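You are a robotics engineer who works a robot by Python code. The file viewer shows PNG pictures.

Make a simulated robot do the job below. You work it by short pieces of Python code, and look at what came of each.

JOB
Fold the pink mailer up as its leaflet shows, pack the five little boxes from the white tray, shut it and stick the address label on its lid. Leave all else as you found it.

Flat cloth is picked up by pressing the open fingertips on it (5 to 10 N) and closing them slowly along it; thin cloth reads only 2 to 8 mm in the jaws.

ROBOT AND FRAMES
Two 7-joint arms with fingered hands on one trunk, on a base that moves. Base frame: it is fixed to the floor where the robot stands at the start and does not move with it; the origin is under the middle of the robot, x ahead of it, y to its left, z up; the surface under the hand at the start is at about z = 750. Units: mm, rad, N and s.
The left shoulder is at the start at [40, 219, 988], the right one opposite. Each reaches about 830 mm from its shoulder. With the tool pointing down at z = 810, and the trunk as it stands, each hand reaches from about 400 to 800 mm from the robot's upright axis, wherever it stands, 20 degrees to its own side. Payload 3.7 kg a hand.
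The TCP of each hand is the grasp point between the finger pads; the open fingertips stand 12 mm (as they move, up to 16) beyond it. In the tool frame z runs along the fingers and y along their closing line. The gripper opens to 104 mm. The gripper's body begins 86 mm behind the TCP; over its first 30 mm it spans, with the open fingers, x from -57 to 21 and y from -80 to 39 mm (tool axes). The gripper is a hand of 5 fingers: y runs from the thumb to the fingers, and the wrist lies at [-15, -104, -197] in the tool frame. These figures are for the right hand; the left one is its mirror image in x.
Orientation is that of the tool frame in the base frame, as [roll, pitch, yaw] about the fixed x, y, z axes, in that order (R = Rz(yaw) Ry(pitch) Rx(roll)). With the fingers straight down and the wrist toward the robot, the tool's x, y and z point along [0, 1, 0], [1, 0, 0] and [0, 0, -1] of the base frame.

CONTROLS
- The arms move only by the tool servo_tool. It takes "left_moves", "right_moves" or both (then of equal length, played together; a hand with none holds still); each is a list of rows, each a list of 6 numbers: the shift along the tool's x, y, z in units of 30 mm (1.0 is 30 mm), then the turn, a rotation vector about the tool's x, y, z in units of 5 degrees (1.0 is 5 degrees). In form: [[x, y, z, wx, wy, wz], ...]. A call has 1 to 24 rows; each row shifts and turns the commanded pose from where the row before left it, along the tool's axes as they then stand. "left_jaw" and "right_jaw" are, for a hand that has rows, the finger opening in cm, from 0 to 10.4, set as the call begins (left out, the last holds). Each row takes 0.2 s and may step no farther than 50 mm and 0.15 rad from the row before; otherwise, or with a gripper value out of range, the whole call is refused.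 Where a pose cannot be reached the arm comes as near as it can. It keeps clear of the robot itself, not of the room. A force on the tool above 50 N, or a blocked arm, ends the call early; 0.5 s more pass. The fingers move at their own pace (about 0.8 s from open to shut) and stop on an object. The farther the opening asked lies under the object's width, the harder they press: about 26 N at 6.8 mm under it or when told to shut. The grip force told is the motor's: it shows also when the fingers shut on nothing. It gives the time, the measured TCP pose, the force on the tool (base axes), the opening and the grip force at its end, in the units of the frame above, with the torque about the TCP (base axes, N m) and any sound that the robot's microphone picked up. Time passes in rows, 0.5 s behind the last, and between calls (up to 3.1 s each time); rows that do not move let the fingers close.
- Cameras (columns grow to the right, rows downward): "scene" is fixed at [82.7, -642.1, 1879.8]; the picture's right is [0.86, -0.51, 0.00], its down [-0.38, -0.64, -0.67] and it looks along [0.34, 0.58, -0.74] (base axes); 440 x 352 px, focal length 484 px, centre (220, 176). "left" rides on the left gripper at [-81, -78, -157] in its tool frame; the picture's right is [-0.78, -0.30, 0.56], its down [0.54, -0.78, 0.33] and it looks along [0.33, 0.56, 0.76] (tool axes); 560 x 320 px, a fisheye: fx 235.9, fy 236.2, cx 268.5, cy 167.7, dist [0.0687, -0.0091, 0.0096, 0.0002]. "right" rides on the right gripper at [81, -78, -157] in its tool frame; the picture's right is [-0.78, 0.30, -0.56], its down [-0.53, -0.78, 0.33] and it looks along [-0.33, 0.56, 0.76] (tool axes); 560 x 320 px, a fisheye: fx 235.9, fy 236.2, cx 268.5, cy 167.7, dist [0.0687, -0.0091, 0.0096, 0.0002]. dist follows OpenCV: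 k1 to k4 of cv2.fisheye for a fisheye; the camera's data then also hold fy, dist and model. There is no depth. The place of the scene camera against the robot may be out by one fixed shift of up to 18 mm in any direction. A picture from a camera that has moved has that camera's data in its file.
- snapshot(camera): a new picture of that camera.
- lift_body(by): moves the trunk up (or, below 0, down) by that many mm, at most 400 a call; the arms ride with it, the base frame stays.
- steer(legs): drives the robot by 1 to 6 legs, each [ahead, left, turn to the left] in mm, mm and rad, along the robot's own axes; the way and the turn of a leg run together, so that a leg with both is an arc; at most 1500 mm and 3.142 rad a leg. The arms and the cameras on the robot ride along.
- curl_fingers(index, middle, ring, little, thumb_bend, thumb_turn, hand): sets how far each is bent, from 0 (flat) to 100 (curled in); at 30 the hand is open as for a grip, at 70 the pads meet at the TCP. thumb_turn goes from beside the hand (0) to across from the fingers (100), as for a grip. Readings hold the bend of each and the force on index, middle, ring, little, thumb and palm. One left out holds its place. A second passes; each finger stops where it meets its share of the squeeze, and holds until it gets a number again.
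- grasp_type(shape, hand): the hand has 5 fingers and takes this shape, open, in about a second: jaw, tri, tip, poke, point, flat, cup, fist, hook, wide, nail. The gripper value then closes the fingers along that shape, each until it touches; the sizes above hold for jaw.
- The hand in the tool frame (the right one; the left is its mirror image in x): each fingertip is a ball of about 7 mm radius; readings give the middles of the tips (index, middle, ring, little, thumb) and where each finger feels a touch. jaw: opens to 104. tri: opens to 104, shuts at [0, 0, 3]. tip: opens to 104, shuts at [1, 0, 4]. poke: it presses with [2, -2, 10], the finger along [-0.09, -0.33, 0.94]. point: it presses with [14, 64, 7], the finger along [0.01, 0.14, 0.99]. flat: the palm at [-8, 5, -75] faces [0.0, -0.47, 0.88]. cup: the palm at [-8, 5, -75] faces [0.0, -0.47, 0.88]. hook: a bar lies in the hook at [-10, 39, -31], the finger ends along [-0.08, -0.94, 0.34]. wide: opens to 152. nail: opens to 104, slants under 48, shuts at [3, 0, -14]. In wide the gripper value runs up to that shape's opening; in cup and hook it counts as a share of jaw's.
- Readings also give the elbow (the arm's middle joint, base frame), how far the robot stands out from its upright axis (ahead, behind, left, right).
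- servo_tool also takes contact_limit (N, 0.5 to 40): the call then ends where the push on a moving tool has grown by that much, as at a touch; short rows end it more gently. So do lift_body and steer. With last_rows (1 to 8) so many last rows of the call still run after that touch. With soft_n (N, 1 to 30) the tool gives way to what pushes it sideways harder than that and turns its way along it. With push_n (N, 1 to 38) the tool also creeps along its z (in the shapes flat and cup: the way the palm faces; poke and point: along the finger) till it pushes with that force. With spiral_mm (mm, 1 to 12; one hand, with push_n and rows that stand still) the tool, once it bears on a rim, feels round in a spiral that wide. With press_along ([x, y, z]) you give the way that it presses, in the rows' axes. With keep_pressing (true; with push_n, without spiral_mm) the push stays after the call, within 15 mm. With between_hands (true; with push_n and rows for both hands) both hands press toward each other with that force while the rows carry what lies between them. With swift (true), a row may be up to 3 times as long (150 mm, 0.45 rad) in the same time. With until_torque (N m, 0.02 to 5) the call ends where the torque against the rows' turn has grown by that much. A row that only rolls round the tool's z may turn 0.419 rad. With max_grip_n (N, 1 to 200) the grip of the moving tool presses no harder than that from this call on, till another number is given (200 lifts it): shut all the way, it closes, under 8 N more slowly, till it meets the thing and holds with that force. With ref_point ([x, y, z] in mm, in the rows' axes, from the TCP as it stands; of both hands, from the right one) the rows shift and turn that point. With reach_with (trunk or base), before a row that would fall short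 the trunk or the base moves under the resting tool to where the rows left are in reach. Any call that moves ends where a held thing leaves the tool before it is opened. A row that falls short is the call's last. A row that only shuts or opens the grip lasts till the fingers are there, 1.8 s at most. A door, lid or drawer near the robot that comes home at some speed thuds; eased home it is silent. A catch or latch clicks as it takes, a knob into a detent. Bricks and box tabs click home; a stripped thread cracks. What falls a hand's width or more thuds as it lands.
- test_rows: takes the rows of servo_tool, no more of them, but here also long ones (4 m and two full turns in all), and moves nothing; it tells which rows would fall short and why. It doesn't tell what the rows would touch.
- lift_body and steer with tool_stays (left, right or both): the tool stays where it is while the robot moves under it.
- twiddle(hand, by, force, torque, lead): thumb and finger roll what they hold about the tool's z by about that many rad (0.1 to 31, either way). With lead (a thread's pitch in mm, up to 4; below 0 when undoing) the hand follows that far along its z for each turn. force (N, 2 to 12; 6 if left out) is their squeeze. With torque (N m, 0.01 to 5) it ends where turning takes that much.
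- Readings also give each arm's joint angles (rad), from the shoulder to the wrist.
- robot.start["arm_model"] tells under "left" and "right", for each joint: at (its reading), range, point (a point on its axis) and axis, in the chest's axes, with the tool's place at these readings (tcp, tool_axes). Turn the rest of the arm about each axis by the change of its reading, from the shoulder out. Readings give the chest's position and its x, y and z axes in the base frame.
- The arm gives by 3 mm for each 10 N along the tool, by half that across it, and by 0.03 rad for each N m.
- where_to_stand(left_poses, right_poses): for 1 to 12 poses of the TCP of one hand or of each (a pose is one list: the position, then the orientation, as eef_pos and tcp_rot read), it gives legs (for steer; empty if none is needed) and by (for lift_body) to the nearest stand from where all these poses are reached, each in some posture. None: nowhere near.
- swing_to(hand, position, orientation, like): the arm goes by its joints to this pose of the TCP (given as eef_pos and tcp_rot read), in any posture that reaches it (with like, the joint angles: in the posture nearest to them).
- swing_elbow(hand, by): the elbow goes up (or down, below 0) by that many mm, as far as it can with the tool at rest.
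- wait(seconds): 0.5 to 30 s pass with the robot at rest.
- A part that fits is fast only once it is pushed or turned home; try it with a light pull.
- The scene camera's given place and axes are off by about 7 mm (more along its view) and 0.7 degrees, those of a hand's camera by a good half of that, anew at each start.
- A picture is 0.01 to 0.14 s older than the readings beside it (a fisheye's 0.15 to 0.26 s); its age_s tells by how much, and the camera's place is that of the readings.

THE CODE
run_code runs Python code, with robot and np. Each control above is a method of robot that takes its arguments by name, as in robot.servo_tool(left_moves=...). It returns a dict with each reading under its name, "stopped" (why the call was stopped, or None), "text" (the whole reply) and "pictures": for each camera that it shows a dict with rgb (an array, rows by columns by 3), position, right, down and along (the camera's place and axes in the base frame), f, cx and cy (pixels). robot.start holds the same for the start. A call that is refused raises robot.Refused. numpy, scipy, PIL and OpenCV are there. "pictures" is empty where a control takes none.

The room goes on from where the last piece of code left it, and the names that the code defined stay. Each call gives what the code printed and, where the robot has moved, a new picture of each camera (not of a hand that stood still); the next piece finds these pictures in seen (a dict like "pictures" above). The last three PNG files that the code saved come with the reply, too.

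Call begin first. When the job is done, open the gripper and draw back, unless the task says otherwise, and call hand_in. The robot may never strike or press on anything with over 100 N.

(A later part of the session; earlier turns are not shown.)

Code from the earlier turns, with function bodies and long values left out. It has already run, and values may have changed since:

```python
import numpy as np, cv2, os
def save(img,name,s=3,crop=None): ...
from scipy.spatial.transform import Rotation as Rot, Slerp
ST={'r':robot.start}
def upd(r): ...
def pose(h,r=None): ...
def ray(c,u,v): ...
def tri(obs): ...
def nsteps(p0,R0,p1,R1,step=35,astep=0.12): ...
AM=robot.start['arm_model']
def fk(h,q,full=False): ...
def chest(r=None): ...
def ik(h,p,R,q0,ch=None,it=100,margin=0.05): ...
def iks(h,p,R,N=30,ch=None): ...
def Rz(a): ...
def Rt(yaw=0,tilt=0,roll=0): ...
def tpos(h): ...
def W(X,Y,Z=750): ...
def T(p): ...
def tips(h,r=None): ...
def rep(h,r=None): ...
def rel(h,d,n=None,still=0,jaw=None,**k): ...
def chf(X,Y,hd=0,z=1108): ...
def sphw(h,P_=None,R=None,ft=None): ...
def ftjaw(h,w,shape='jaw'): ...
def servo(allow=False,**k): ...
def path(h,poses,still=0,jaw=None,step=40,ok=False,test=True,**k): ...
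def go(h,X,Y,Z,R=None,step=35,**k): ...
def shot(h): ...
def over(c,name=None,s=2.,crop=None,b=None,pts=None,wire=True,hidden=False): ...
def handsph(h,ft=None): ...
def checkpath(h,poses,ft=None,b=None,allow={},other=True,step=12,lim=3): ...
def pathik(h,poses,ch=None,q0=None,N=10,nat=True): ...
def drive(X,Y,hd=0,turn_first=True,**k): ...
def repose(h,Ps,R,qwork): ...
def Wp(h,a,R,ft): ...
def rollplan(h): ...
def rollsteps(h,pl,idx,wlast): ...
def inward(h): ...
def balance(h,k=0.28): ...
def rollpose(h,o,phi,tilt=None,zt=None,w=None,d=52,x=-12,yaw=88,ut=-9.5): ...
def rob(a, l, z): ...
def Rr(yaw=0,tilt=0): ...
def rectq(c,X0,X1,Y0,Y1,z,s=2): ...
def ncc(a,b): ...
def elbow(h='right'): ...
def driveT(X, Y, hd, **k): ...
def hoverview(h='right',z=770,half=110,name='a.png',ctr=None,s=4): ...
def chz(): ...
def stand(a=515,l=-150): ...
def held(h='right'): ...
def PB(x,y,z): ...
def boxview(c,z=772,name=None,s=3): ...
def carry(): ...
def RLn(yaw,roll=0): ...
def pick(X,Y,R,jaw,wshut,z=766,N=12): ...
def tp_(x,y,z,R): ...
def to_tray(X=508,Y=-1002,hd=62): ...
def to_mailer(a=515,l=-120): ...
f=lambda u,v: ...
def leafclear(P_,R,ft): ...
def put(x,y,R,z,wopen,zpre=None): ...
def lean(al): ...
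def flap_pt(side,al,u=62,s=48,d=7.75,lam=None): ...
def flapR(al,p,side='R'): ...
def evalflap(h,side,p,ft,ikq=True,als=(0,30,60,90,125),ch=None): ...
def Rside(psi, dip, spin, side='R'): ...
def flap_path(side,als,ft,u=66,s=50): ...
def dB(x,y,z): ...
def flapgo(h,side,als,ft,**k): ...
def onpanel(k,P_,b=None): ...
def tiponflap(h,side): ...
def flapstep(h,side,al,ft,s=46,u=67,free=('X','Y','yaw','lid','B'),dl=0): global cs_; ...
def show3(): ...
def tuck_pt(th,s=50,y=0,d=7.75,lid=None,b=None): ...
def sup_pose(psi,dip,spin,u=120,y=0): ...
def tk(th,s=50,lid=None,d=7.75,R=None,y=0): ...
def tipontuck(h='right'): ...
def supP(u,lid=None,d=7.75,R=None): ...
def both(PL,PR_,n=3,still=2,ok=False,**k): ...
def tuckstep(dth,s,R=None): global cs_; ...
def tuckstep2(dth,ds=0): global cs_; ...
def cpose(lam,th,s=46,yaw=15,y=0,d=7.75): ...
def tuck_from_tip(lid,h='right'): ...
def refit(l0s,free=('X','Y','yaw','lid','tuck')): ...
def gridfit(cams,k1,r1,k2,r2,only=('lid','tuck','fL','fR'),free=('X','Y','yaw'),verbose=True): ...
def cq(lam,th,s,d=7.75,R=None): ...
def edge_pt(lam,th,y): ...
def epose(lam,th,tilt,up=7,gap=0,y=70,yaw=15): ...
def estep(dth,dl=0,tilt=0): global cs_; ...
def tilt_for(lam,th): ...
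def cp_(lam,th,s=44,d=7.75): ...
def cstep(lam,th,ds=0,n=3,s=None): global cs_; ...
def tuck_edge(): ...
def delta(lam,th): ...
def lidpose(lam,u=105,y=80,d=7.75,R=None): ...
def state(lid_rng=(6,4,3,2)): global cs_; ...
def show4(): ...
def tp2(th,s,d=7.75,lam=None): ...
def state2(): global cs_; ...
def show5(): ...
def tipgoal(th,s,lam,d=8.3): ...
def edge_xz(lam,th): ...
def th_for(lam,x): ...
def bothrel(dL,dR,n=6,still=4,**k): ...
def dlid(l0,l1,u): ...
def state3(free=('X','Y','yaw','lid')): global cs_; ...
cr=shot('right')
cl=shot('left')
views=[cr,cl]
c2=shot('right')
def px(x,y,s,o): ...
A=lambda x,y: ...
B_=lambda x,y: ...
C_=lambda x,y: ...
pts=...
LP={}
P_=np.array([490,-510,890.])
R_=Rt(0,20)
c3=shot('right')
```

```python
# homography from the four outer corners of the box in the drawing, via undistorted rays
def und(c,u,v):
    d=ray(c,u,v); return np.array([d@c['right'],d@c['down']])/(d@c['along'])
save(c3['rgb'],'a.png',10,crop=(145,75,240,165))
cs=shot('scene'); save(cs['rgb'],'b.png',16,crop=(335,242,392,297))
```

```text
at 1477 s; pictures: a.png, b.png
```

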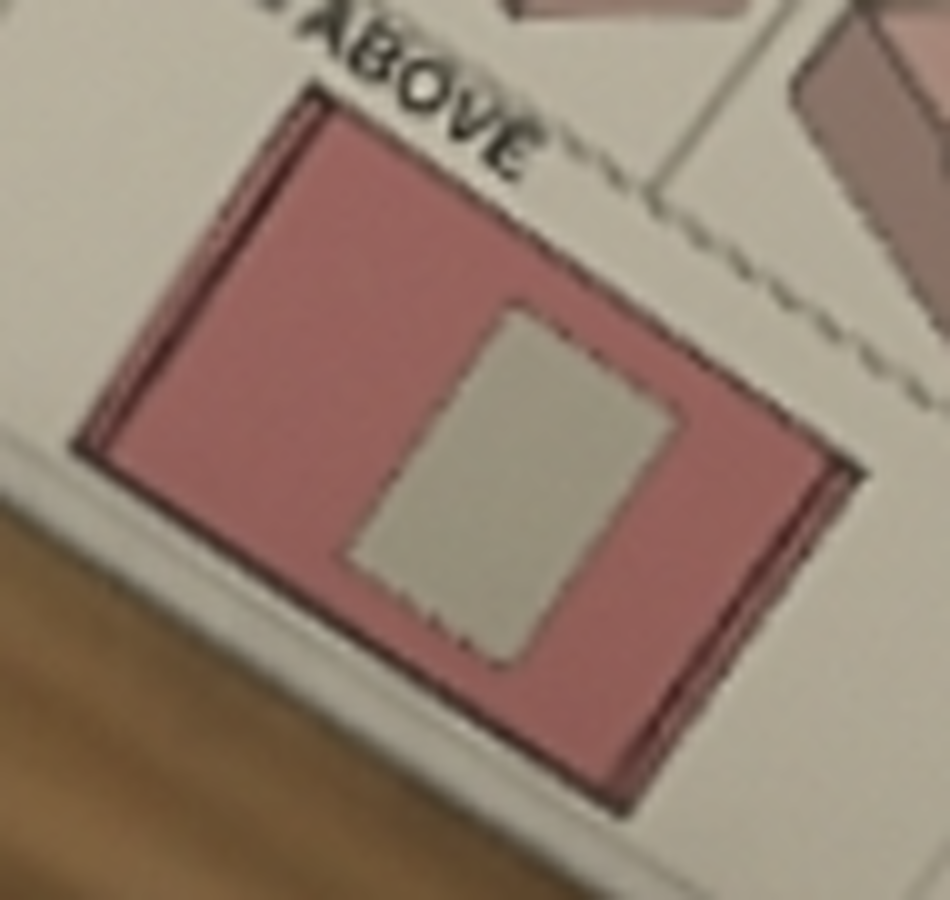

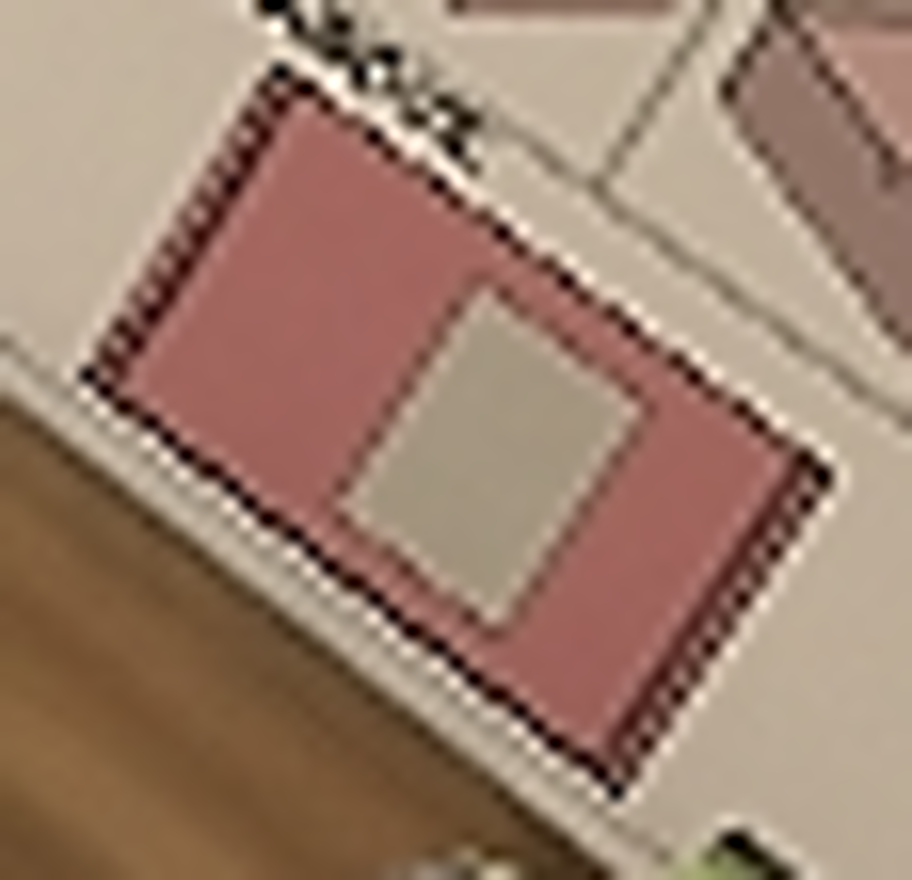

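```python
def lab(c,s,o,box,labp):
    U=lambda L:np.array([und(c,*px(x,y,s,o)) for x,y in L],np.float32)
    Hm=cv2.getPerspectiveTransform(U(box),np.array([[80,124],[80,-124],[-80,-124],[-80,124]],np.float32))
    q=cv2.perspectiveTransform(U(labp)[None],Hm)[0]; print(np.round(q,1).tolist(),q.mean(0))
lab(c3,10,(145,75),[(312,84),(866,474),(624,815),(73,448)],[(515,298),(684,416),(508,674),(340,560)])
lab(cs,16,(335,242),[(277,60),(836,478),(617,798),(80,378)],[(485,281),(650,402),(497,637),(333,512)])
N_,C,r=handsph('right',ftjaw('right',2,'tri'))
for n in sorted(set(N_)):
    m=N_==n; print(n,np.round(C[m][0]),np.round(C[m][-1]),r[m][0],m.sum())
```

```text
[[58.5, 18.799999237060547], [58.5, -56.599998474121094], [-59.099998474121094, -57.599998474121094], [-58.599998474121094, 17.899999618530273]] [ -0.2 -19.4]
[[58.29999923706055, 16.600000381469727], [59.400001525878906, -55.900001525878906], [-57.400001525878906, -56.900001525878906], [-58.20000076293945, 17.5]] [  0.5 -19.7]
cam [  81.  -82. -165.] [  70.  -85. -165.] 27.0 11
index1 [  8.  28. -76.] [  8.  31. -33.] 11.0 8
index2 [  8.  31. -33.] [ 9. 20. -9.] 9.0 5
index3 [ 9. 20. -9.] [9. 8. 4.] 8.0 3
little1 [-46.  20. -84.] [-40.  22. -48.] 11.0 7
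little2 [-40.  22. -48.] [-36.   0. -49.] 9.0 4
little3 [-36.   0. -49.] [-36.  -8. -62.] 8.0 3
middle1 [-11.  31. -78.] [-10.  33. -33.] 11.0 8
middle2 [-10.  33. -33.] [-9. 21. -9.] 9.0 5
middle3 [-9. 21. -9.] [-9.  8.  4.] 8.0 4
palm [  8.  28. -76.] [ -37.  -48. -107.] 12.0 56
ring1 [-29.  27. -79.] [-27.  27. -36.] 11.0 8
ring2 [-27.  27. -36.] [-25.   1. -39.] 9.0 5
ring3 [-25.   1. -39.] [-25.  -7. -55.] 8.0 4
thumb1 [  6. -25. -86.] [  3. -34. -42.] 17.0 8
thumb2 [  3. -34. -42.] [  1. -21. -11.] 10.0 6
thumb3 [  1. -21. -11.] [ 0. -9.  3.] 9.0 4
wrist [ -15.  -72. -132.] [ -15. -112. -205.] 31.0 11
at 1477 s; pictures: none, as the robot has not moved
```

```python
print(AM['right']['range'], ST['r']['trunk travel left (down, up)'], chz())
def Rlab(yaw,dip,up): return Rt(yaw,90-dip)@(Rz(180) if up else np.eye(3))
for up in (1,0):
  for (bx,by,cz) in [(-60,-60,1120),(-60,-60,1020),(-60,-140,1120),(-60,20,1120),(-120,-60,1120),(-60,-60,940)]:
    ch=chf(bx,by,0,cz)
    for yaw in (0,25):
        s=iks('right',W(458,-235,822),Rlab(yaw,0,up),N=14,ch=ch)
        print(up,(bx,by,cz),yaw,[(round(m,2),np.round(q,1).tolist(),np.round(T(el)).tolist()) for m,q,el in s[:1]])
```

```text
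[[-1.15192, 2.96706], [-0.40143, 2.56563], [-2.56563, 2.56563], [0.03491, 2.51327], [-2.86234, 2.86234], [-2.00713, 2.00713], [-3.00197, 3.00197]] [-358.0, 113.0] 1119.8
1 (-60, -60, 1120) 0 [(np.float64(0.45), [0.2, 0.4, -0.5, 2.1, -0.1, -1.2, -2.5], [44.0, -392.0, 829.0])]
1 (-60, -60, 1120) 25 [(np.float64(0.47), [0.5, 0.9, -0.9, 2.0, 0.4, -0.8, -2.4], [79.0, -525.0, 942.0])]
1 (-60, -60, 1020) 0 [(np.float64(0.27), [0.3, 0.4, -0.5, 2.2, 0.0, -1.6, -2.6], [99.0, -382.0, 743.0])]
1 (-60, -60, 1020) 25 [(np.float64(0.3), [1.3, 1.1, -1.6, 2.2, 0.5, -0.8, -2.1], [132.0, -557.0, 978.0])]
1 (-60, -140, 1120) 0 [(np.float64(0.54), [0.4, 0.3, -0.9, 2.0, -0.2, -1.4, -2.2], [104.0, -453.0, 843.0])]
1 (-60, -140, 1120) 25 [(np.float64(0.48), [0.4, 0.6, -0.9, 2.0, 0.2, -1.0, -2.5], [102.0, -540.0, 888.0])]
1 (-60, 20, 1120) 0 [(np.float64(0.43), [0.1, 0.7, -0.5, 2.1, 0.1, -1.1, -2.4], [29.0, -391.0, 870.0])]
1 (-60, 20, 1120) 25 [(np.float64(0.52), [0.6, 1.2, -1.1, 2.0, 0.4, -0.5, -2.3], [64.0, -490.0, 1018.0])]
1 (-120, -60, 1120) 0 [(np.float64(0.65), [0.7, 0.7, -1.1, 1.9, 0.1, -1.2, -1.9], [97.0, -463.0, 929.0])]
1 (-120, -60, 1120) 25 [(np.float64(0.68), [1.1, 0.9, -1.6, 1.8, 0.3, -0.6, -2.0], [102.0, -523.0, 1023.0])]
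1 (-60, -60, 940) 0 [(np.float64(0.22), [2.1, 0.7, -2.2, 2.3, -2.5, 1.2, 1.9], [202.0, -477.0, 1055.0])]
1 (-60, -60, 940) 25 [(np.float64(0.24), [0.5, 0.5, -0.2, 2.3, -2.5, 1.6, 0.2], [130.0, -430.0, 703.0])]
0 (-60, -60, 1120) 0 [(np.float64(0.79), [0.1, 0.4, -0.7, 1.4, 0.9, 1.1, -0.6], [27.0, -390.0, 825.0])]
0 (-60, -60, 1120) 25 [(np.float64(0.88), [0.1, 0.5, -0.5, 1.3, 0.4, 1.0, 0.1], [31.0, -417.0, 838.0])]
0 (-60, -60, 1020) 0 [(np.float64(0.73), [0.3, 0.7, -1.0, 1.8, -1.7, -1.2, 2.1], [76.0, -469.0, 783.0])]
0 (-60, -60, 1020) 25 [(np.float64(0.81), [0.1, 0.6, -0.5, 1.7, 0.6, 0.7, -0.0], [20.0, -451.0, 755.0])]
0 (-60, -140, 1120) 0 [(np.float64(0.65), [0.4, 0.4, -1.2, 1.3, -1.9, -1.4, 2.3], [98.0, -460.0, 842.0])]
0 (-60, -140, 1120) 25 [(np.float64(0.74), [0.1, 0.3, -0.6, 1.3, 0.4, 0.9, -0.1], [40.0, -455.0, 823.0])]
0 (-60, 20, 1120) 0 [(np.float64(0.88), [0.1, 0.6, -0.6, 1.4, 0.9, 1.1, -0.5], [20.0, -357.0, 846.0])]
0 (-60, 20, 1120) 25 [(np.float64(0.9), [0.1, 0.6, -0.5, 1.2, 0.4, 1.1, 0.2], [30.0, -371.0, 856.0])]
0 (-120, -60, 1120) 0 [(np.float64(0.72), [0.3, 0.3, -0.7, 1.2, 0.9, 1.1, -0.5], [18.0, -369.0, 831.0])]
0 (-120, -60, 1120) 25 [(np.float64(0.81), [0.3, 0.4, -0.6, 1.1, 0.4, 1.0, 0.2], [30.0, -397.0, 846.0])]
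0 (-60, -60, 940) 0 [(np.float64(0.5), [0.2, 0.6, -0.6, 2.0, -1.7, -0.8, 1.9], [45.0, -445.0, 676.0])]
0 (-60, -60, 940) 25 [(np.float64(0.59), [0.0, 0.3, -0.1, 1.9, -0.2, 0.4, 0.7], [6.0, -376.0, 638.0])]
at 1477 s; pictures: none, as the robot has not moved
```

```python
go('right',440,-400,980,Rt(0,30),step=30)
upd(robot.grasp_type(shape='tri',hand='right'))
upd(robot.lift_body(by=70)); drive(-60,-100,0)
print(chz(),tpos('right'),tpos('left'),ST['r']['right_joint angles'])
q0=ST['r']['right_joint angles']
def dense(h,poses,step=25):
    p,R=pose(h); pk,Rk=T(p),R; out=[]
    for P_,R_ in poses:
        n=nsteps(pk,Rk,np.array(P_),R_,step,0.13); sl=Slerp([0,1],Rot.from_matrix([Rk,R_]))
        out+=[(pk+(np.array(P_)-pk)*i/n,sl(i/n).as_matrix()) for i in range(1,n+1)]; pk,Rk=np.array(P_,float),R_
    return out
for sg in (1,-1):
    ps=[((470,-330,1000),Rt(0,55)),((480,-300,990),Rt(0,75)@Rz(sg*90)),((470,-280,950),Rt(0,85)@Rz(sg*179.9))]
    print(sg,pathik('right',dense('right',ps),q0=q0))
```

```text
base [-62.1 -99.6   0.7] None
1188.5 [ 420.2 -446.4 1049.6] [ 411.1   95.7 1150.8] [1.016, 1.597, -1.101, 2.299, 0.464, -0.756, 1.239]
1 (0.0, [0.98, 1.53, -1.15, 2.33, 0.23, -0.81, 1.4], [0.17, -0.3, -0.02, 2.14, -0.26, -1.46, 3.0])
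-1 (0.0, [0.98, 1.53, -1.15, 2.33, 0.23, -0.81, 1.4], [2.0, 0.46, -2.57, 2.14, 0.44, -1.01, -0.88])
at 1482 s; pictures: scene, right, left
```

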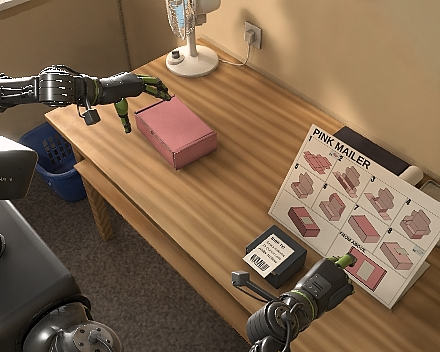

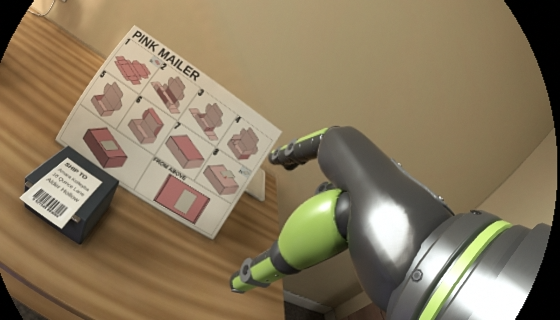

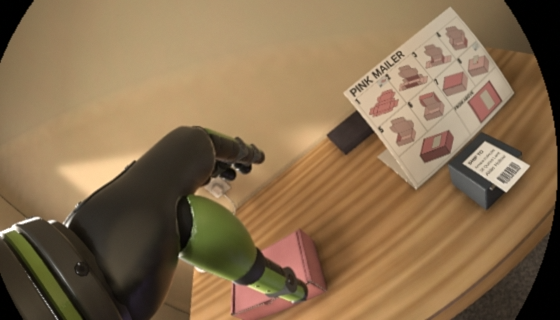

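```python
Pe=np.array([490,-330,1010.]); Re=Rlab(0,0,1)
q1,e=ik('right',W(*Pe),Re,np.array([0.6,0.6,-0.9,2.2,0,-1.3,-2.2])); print(q1,e)
cp,cR=chest()
for t in np.linspace(0,1,11):
    q=np.array(q0)*(1-t)+q1*t; o=fk('right',q,True); P_=T(cR@o[0]+cp); R_=cR@o[1]
    N_,C,r=sphw('right',P_,R_)
    print(round(t,1),np.round(P_),'minz',round((C[:,2]-r).min()),'maxX',round((C[:,0]+r).max()),'elbow',np.round(T(cR@o[2][3]+cp)))
```

```text
[ 0.6  0.8 -0.7  2.2  0.3 -1.4 -2.2] 2.0128873839537155e-05
0.0 [ 421. -449. 1050.] minz 1012 maxX 480 elbow [  -2. -643. 1190.]
0.1 [ 429. -446. 1039.] minz 1004 maxX 489 elbow [  19. -641. 1176.]
0.2 [ 438. -442. 1032.] minz 1004 maxX 496 elbow [  39. -637. 1160.]
0.3 [ 447. -438. 1028.] minz 1011 maxX 502 elbow [  58. -631. 1144.]
0.4 [ 456. -431. 1026.] minz 1007 maxX 506 elbow [  75. -623. 1126.]
0.5 [ 465. -421. 1026.] minz 994 maxX 508 elbow [  90. -613. 1107.]
0.6 [ 473. -408. 1026.] minz 983 maxX 510 elbow [ 103. -602. 1088.]
0.7 [ 480. -393. 1026.] minz 973 maxX 509 elbow [ 114. -589. 1069.]
0.8 [ 485. -374. 1023.] minz 963 maxX 508 elbow [ 123. -574. 1049.]
0.9 [ 489. -353. 1018.] minz 953 maxX 505 elbow [ 130. -557. 1029.]
1.0 [ 490. -330. 1010.] minz 941 maxX 501 elbow [ 135. -540. 1010.]
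at 1482 s; pictures: none, as the robot has not moved
```

```python
repose('right',Pe,Re,q1); rep('right')
servo(right_moves=[[0]*6]*4,right_jaw=3.0); print(ST['r']['right_fingertips'])
ps=[((440,-280,920),Re),((400,-235,835),Re)]
print(pathik('right',dense('right',ps),q0=ST['r']['right_joint angles']))
print(checkpath('right',ps,lim=10))
path('right',ps,step=25,still=6); rep('right'); print(ST['r']['right_joint angles'],elbow('right'))
c4=shot('right'); cl=shot('left')
LC=[LP[k] for k in ('far-left','far-right','near-right','near-left')]
over(c4,'r.png',2,wire=False,pts=LC+[LP['bar near-left']]+list(tips('right')[[0,1,4]])); over(cl,'l.png',5,crop=(400,80,560,260),wire=False,pts=LC)
```

```text
right [0.66, 0.83, -0.74, 2.18, 0.35, -1.39, -2.18] want [0.64, 0.79, -0.72, 2.18, 0.33, -1.42, -2.22] elbow [ 135.  -545.8 1022.4]
right T [ 489.9 -328.6 1010.2] F [-0.6 -0.6  0.9] ff [0.1, 0.0, 0.0, 0.0, 0.0, 0.0] w 102.9 stop: None []
[[9.3, 21.8, 3.9], [-8.8, 21.6, 3.7], [-24.8, -6.4, -54.9], [-36.5, -8.0, -62.3], [0.5, -22.5, 3.3]]
(0.3, [0.61, 0.81, -0.78, 2.2, 0.28, -1.39, -2.15], [0.29, 0.59, -1.06, 2.07, -0.32, -1.29, -1.91])
(36.733967538391106, 'table', 'middle1', 1, 9, 9)
right T [ 399.5 -233.6  835.4] F [0.2 0.3 0. ] ff [0.1, 0.0, 0.0, 0.0, 0.0, 0.0] w 27.8 stop: None []
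[0.293, 0.593, -1.066, 2.068, -0.321, -1.297, -1.913] [  74. -483.  931.]
at 1493 s; pictures: scene, right, left, r.png, l.png
```

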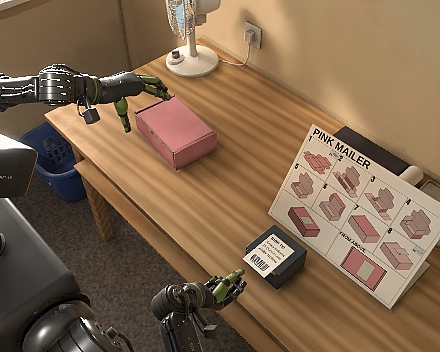

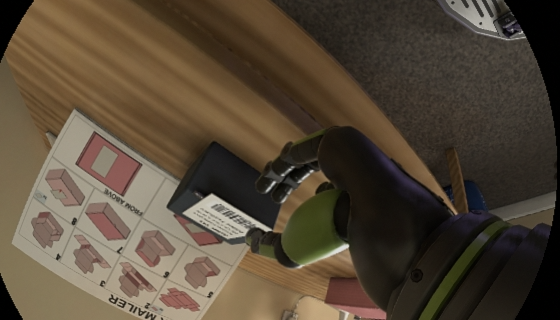

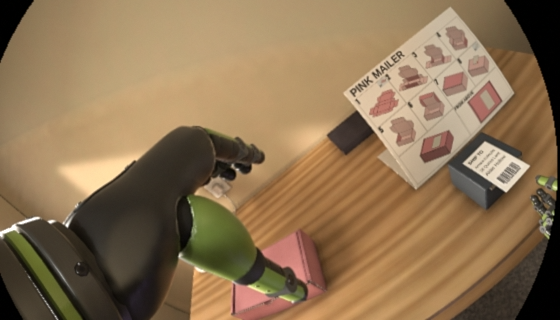

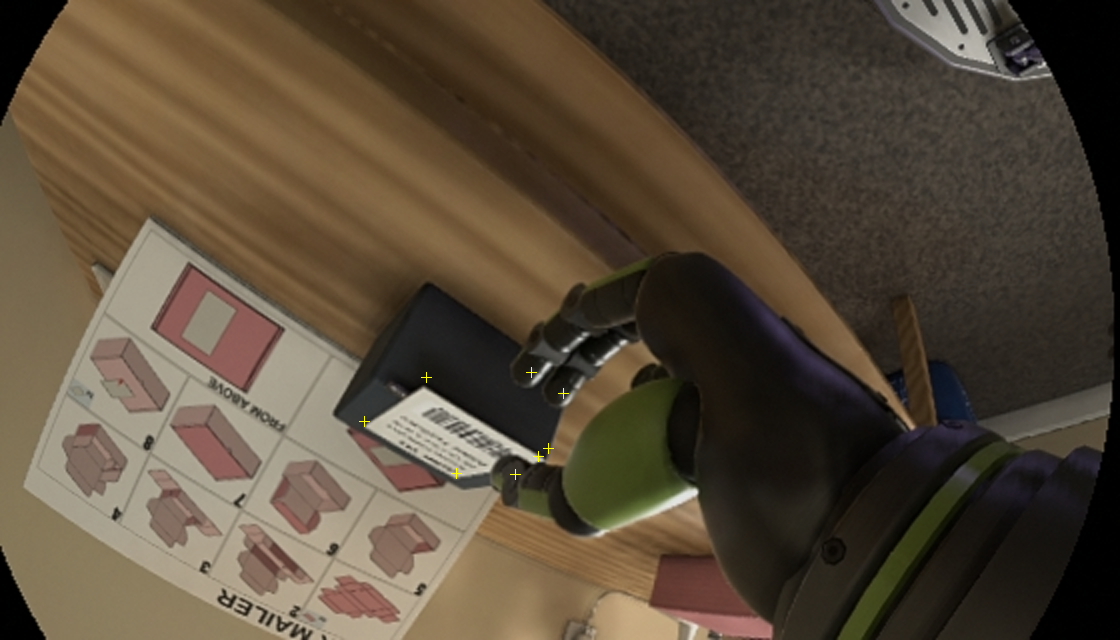

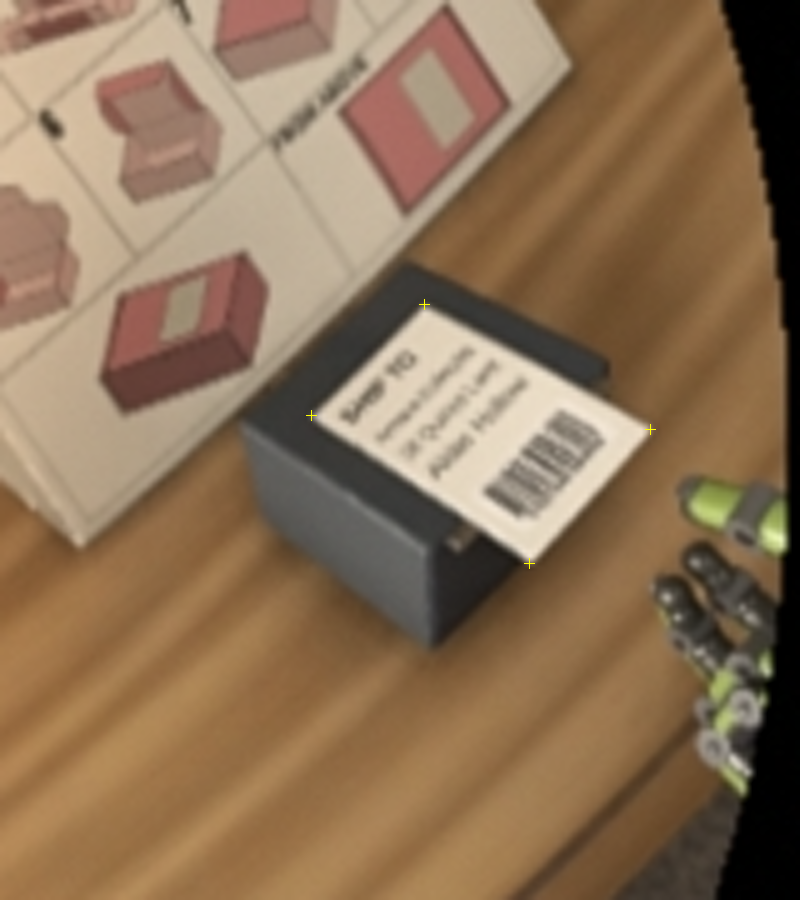

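```python
go('right',420,-205,885,Re,step=25,still=6); c5=shot('right')
go('right',425,-235,826,Re,step=25,still=6); c6=shot('right'); t6=tips('right')
over(c4,'a.png',7,crop=(160,135,300,255),wire=False,pts=LC)
over(c5,'b.png',7,crop=(170,90,310,210),wire=False,pts=LC)
over(c6,'c.png',7,crop=(165,145,305,265),wire=False,pts=LC+list(t6[[0,1,4]]))
```

```text
at 1497 s; pictures: scene, right, a.png, b.png, c.png
```

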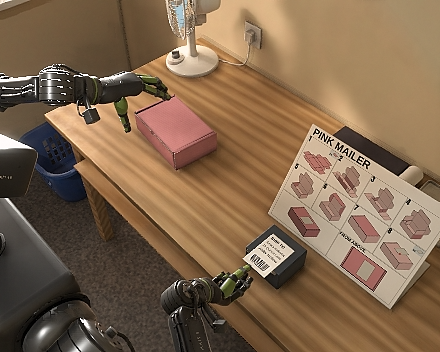

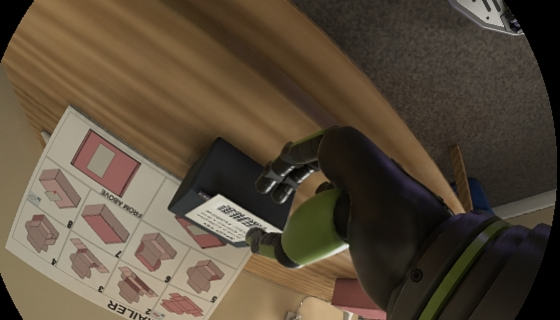

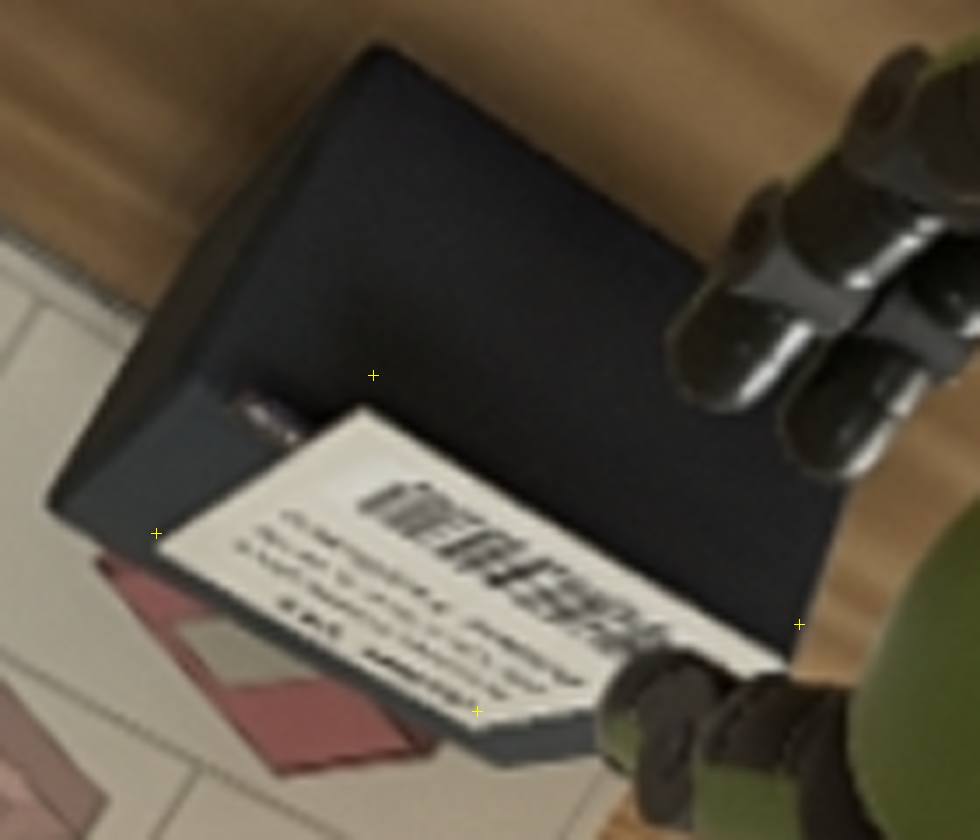

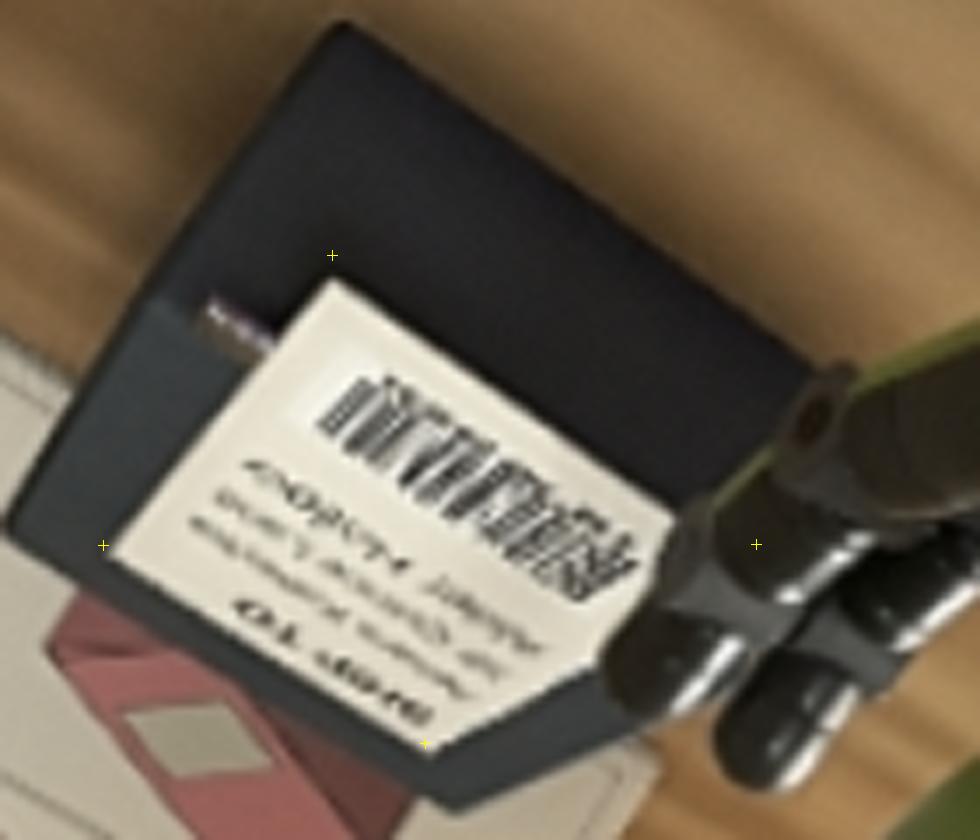

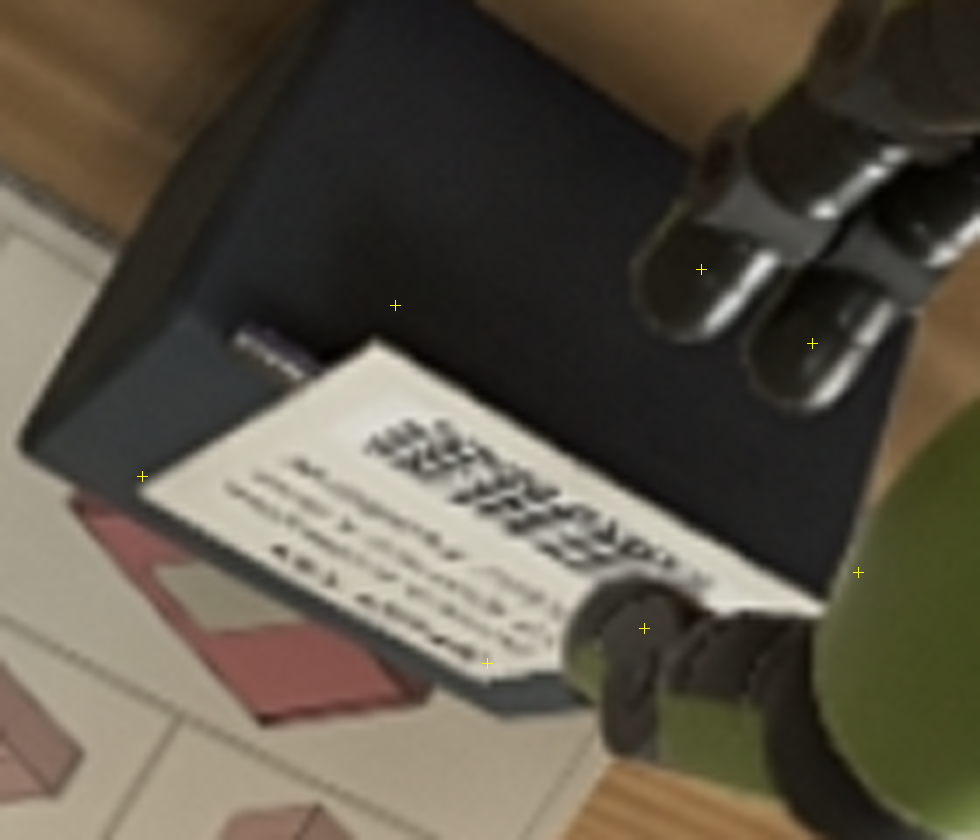

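```python
A4=lambda x,y:(c4,)+px(x,y,7,(160,135)); A5=lambda x,y:(c5,)+px(x,y,7,(170,90)); A6=lambda x,y:(c6,)+px(x,y,7,(165,145))
p2={'near-right':[A4(362,405),A5(333,275),A6(376,337)],'far-right':[A4(154,548),A5(106,555),A6(138,493)],'far-left':[A4(476,732),A5(430,760),A6(487,683)],
'bar':[A4(245,393),A5(210,297),A6(243,325)],'bot':[A4(378,38),A5(342,17)]}
for k,o in p2.items():
    p,e=tri(o); print(k,T(p),np.round(e,1))
    if k in pts: p,e=tri(o+pts[k]); print('   all',T(p),np.round(e,1))
for (x,y),t in zip([(688,287),(802,360),(628,638)],t6[[0,1,4]]):
    u,v=px(x,y,7,(165,145)); d=ray(c6,u,v); P=W(*t); q=c6['position']+d*((P-c6['position'])@d); print(T(q)-t)
```

```text
near-right [ 446.8 -273.1  826.4] [0.3 1.5 1.5]
   all [ 447.6 -272.3  825. ] [1.4 0.6 2.5 0.5 1.7 0.7]
far-right [ 560.3 -272.3  827. ] [0.2 0.6 0.5]
   all [ 561.8 -272.   826.1] [0.5 0.4 0.8 1.  0.9 0.8]
far-left [ 563.4 -194.6  826.3] [0.4 0.6 0.2]
   all [ 561.7 -195.1  826.3] [0.7 0.4 0.5 0.4 1.2 0.4]
bar [ 470.  -284.5  824.8] [0.2 1.  1. ]
bot [ 480.1 -292.7  753. ] [0.6 0.5]
[ 1.5 -0.2  2.3]
[ 1.3 -0.   2.1]
[ 1.1 -1.   1.6]
at 1497 s; pictures: none, as the robot has not moved
```

```python
go('right',453.5,-234,824.5,Re,step=6,still=3,contact_limit=2.5); rep('right')
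servo(right_moves=[[0]*6]*6,right_jaw=1.2,max_grip_n=6); rep('right'); print(tips('right')[[0,1,4]])
c7=shot('right'); cl=shot('left')
over(c7,'c.png',7,crop=(165,145,305,265),wire=False); over(cl,'l.png',8,crop=(440,120,560,240),wire=False)
```

```text
right T [ 454.2 -234.   823.2] F [0.3 0.3 0.1] ff [0.1, 0.0, 0.1, 0.1, 0.0, 0.1] w 27.8 stop: None []
right T [ 454.2 -234.1  823.1] F [ 0.  -0.  -0.2] ff [0.0, 0.0, 0.0, 0.0, 0.0, 0.1] w 9.9 stop: None []
[[ 458.5 -242.9  810. ]
 [ 458.8 -224.2  810.3]
 [ 456.5 -234.2  837. ]]
at 1501 s; pictures: scene, right, c.png, l.png
```

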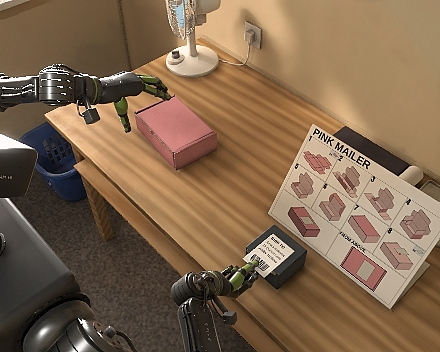

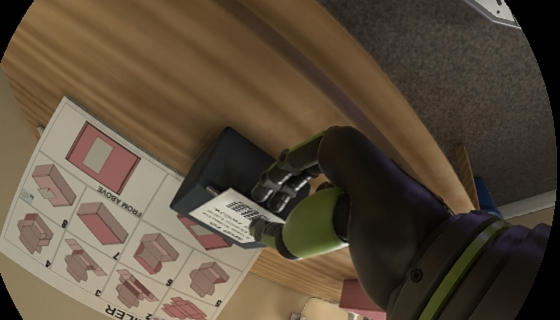

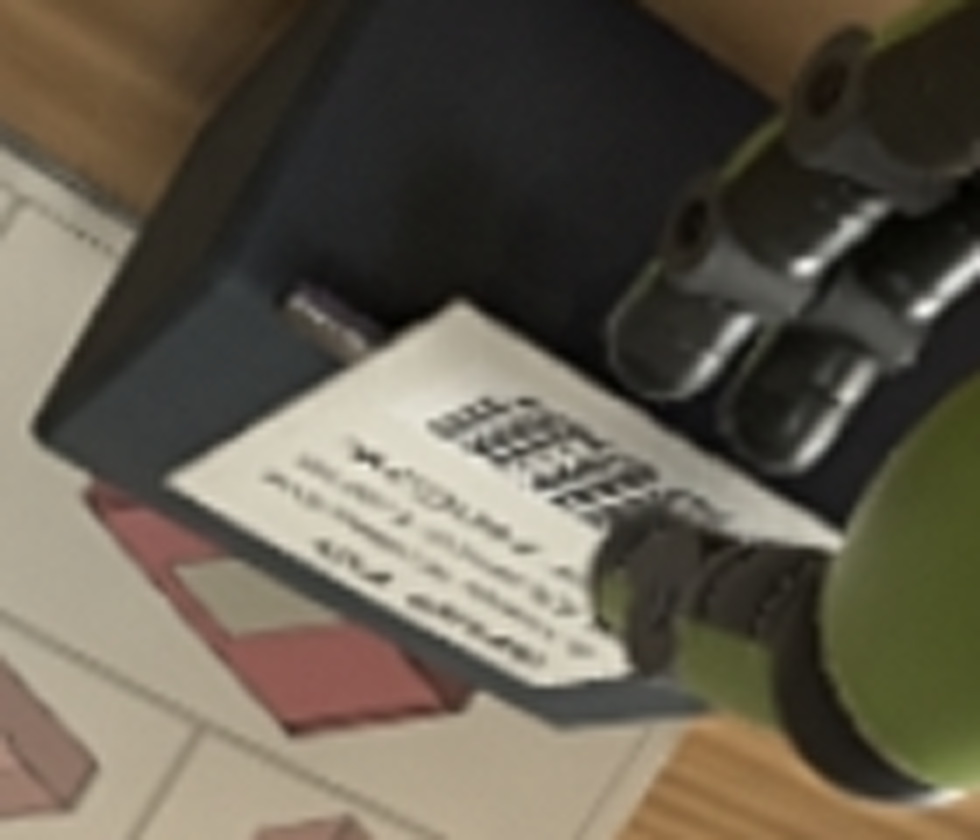

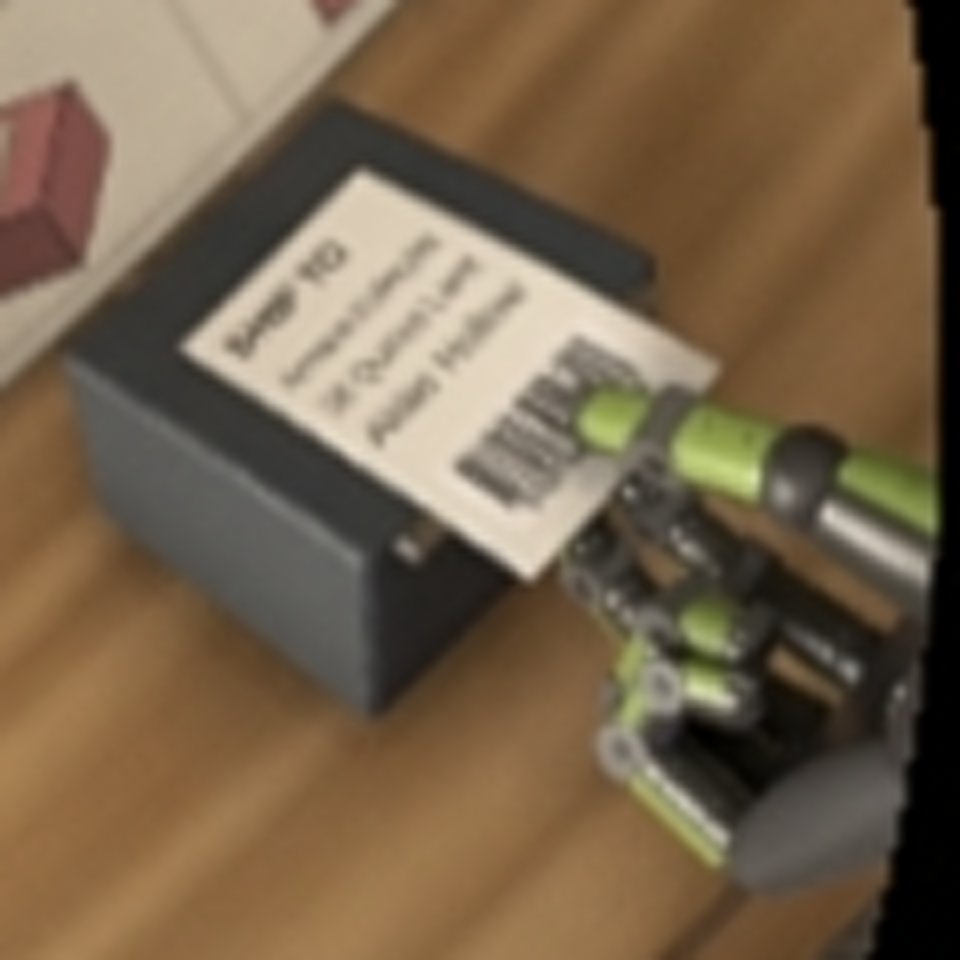

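```python
rel('right',(0.5,0,1.3),n=1,still=2)
r=servo(right_moves=[[0]*6]*10,right_jaw=0.0,max_grip_n=6); rep('right'); print(tips('right')[[0,1,4]],r['right_finger_force'],r['right_touch'])
c7=shot('right'); cl=shot('left')
over(c7,'c.png',7,crop=(165,145,305,265),wire=False); over(cl,'l.png',8,crop=(440,120,560,240),wire=False)
```

```text
right T [ 454.6 -233.6  824.8] F [0.9 0.1 0.4] ff [3.0, 1.7, 0.0, 0.0, 5.3, 0.1] w 0.2 stop: None []
[[ 458.7 -242.7  819.9]
 [ 457.4 -224.6  818.5]
 [ 457.2 -233.9  831.2]] 6.2 [[9.0, -0.7, 3.6], [-9.0, 0.0, 1.9], None, None, [-0.2, -0.1, 3.0]]
at 1504 s; pictures: scene, right, c.png, l.png
```

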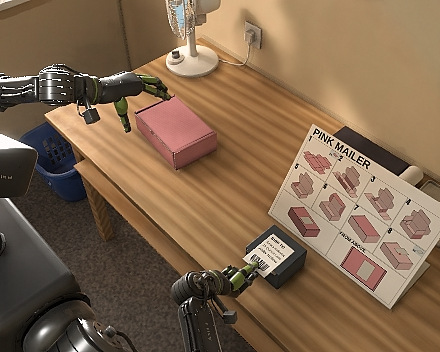

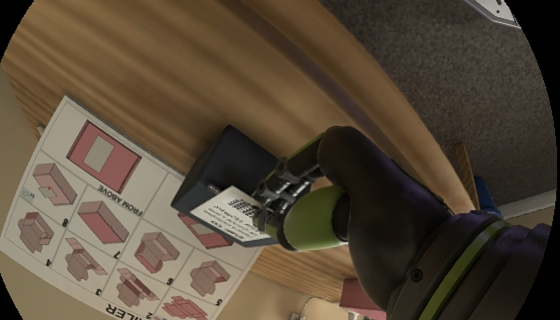

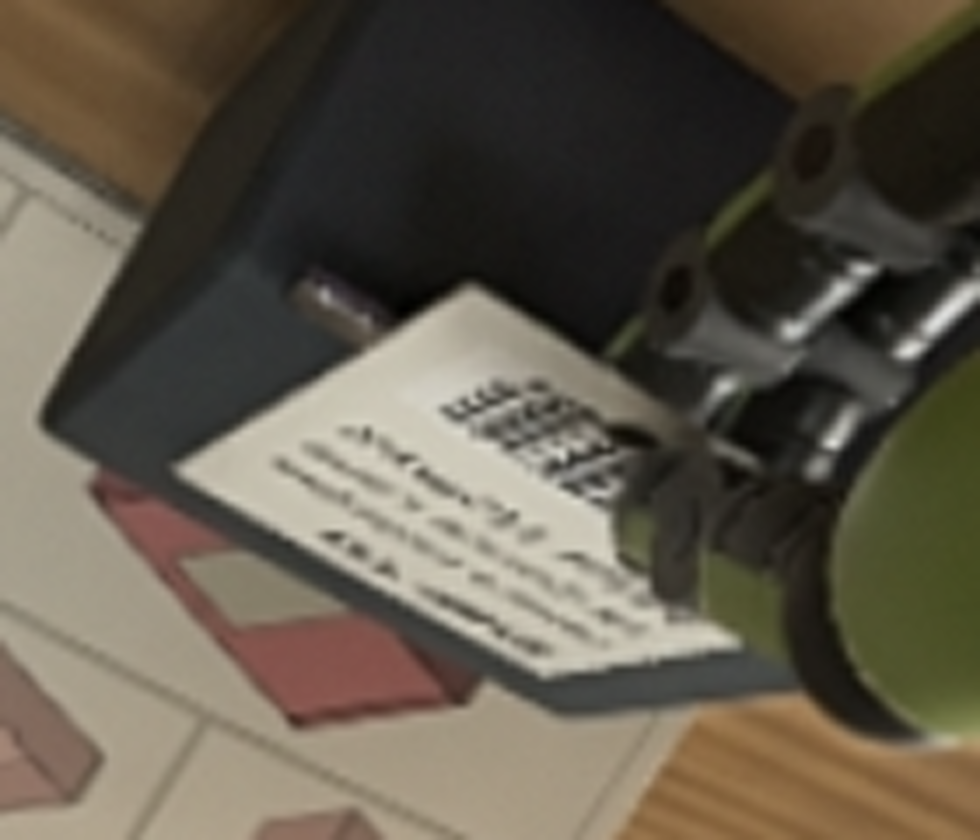

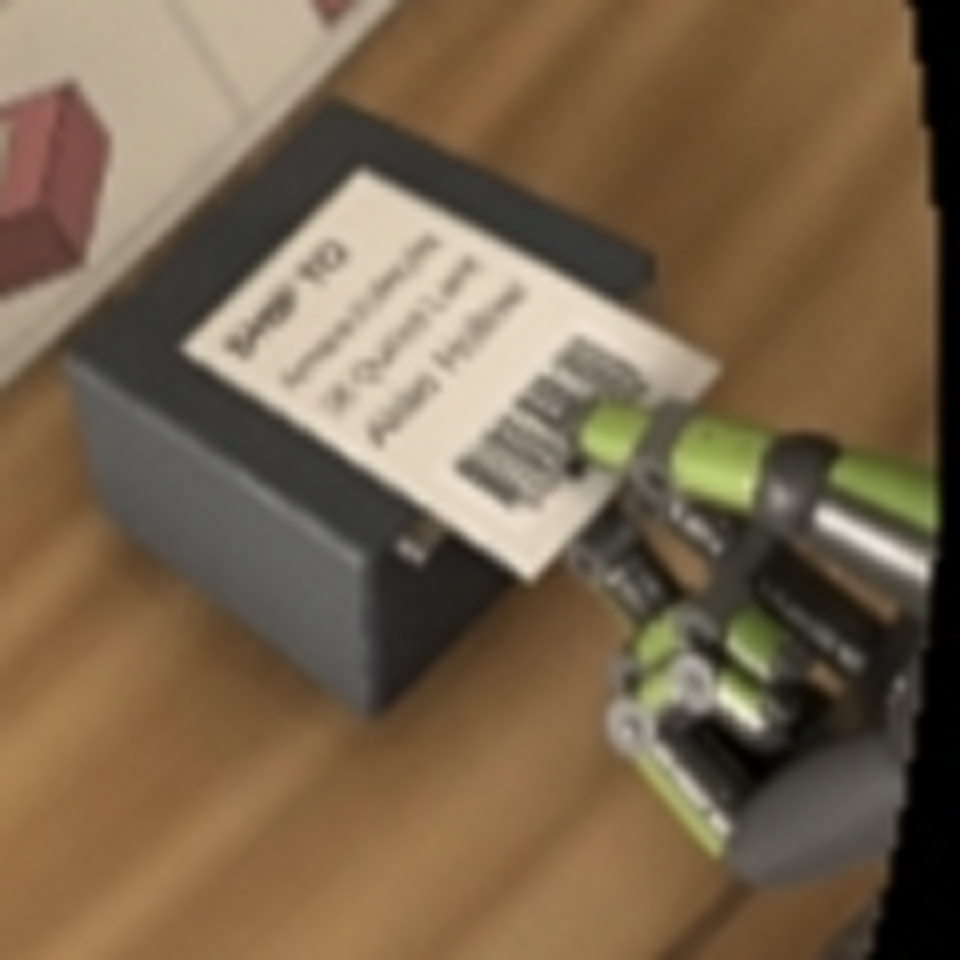

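```python
for k in range(3):
    r=rel('right',(-0.5,0,2.5),n=3,still=3,contact_limit=4); rep('right'); print(tips('right')[[0,1,4]].tolist(), r['right_wrist_torque'])
    if r['stopped']: break
c7=shot('right'); cl=shot('left')
over(c7,'c.png',7,crop=(165,145,305,265),wire=False); over(cl,'l.png',8,crop=(440,120,560,240),wire=False)
```

```text
right T [ 454.2 -232.8  827.8] F [ 0.4 -0.1  0. ] ff [2.9, 2.3, 0.0, 0.1, 5.4, 0.0] w 0.2 stop: None []
[[458.28318625360606, -241.91338011401396, 822.8950684906818], [456.9519977135661, -223.8155261299559, 821.4966342796508], [456.7824453269304, -233.11581488664532, 834.1968658141695]] [-0.02, -0.01, -0.02]
right T [ 453.  -234.1  830.9] F [-0.2 -0.1 -0.3] ff [2.9, 2.4, 0.0, 0.1, 5.3, 0.0] w 0.2 stop: None []
[[457.09802100176705, -243.1698829863923, 825.985970944664], [455.7306343965762, -225.0733381985114, 824.6056374298335], [455.5797290011722, -234.38664295494294, 837.2965626157869]] [0.01, -0.02, -0.03]
right T [ 452.  -233.7  831.5] F [ 0.1  0.2 -0.2] ff [2.9, 2.4, 0.0, 0.0, 5.3, 0.0] w 0.2 stop: None []
[[456.1510237155266, -242.76231553351104, 826.5818793008251], [454.80033656092513, -224.66441738630638, 825.2028481685438], [454.65281821608403, -233.97753335510757, 837.8939517174712]] [0.0, 0.0, 0.0]
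at 1508 s; pictures: scene, right, c.png, l.png
```

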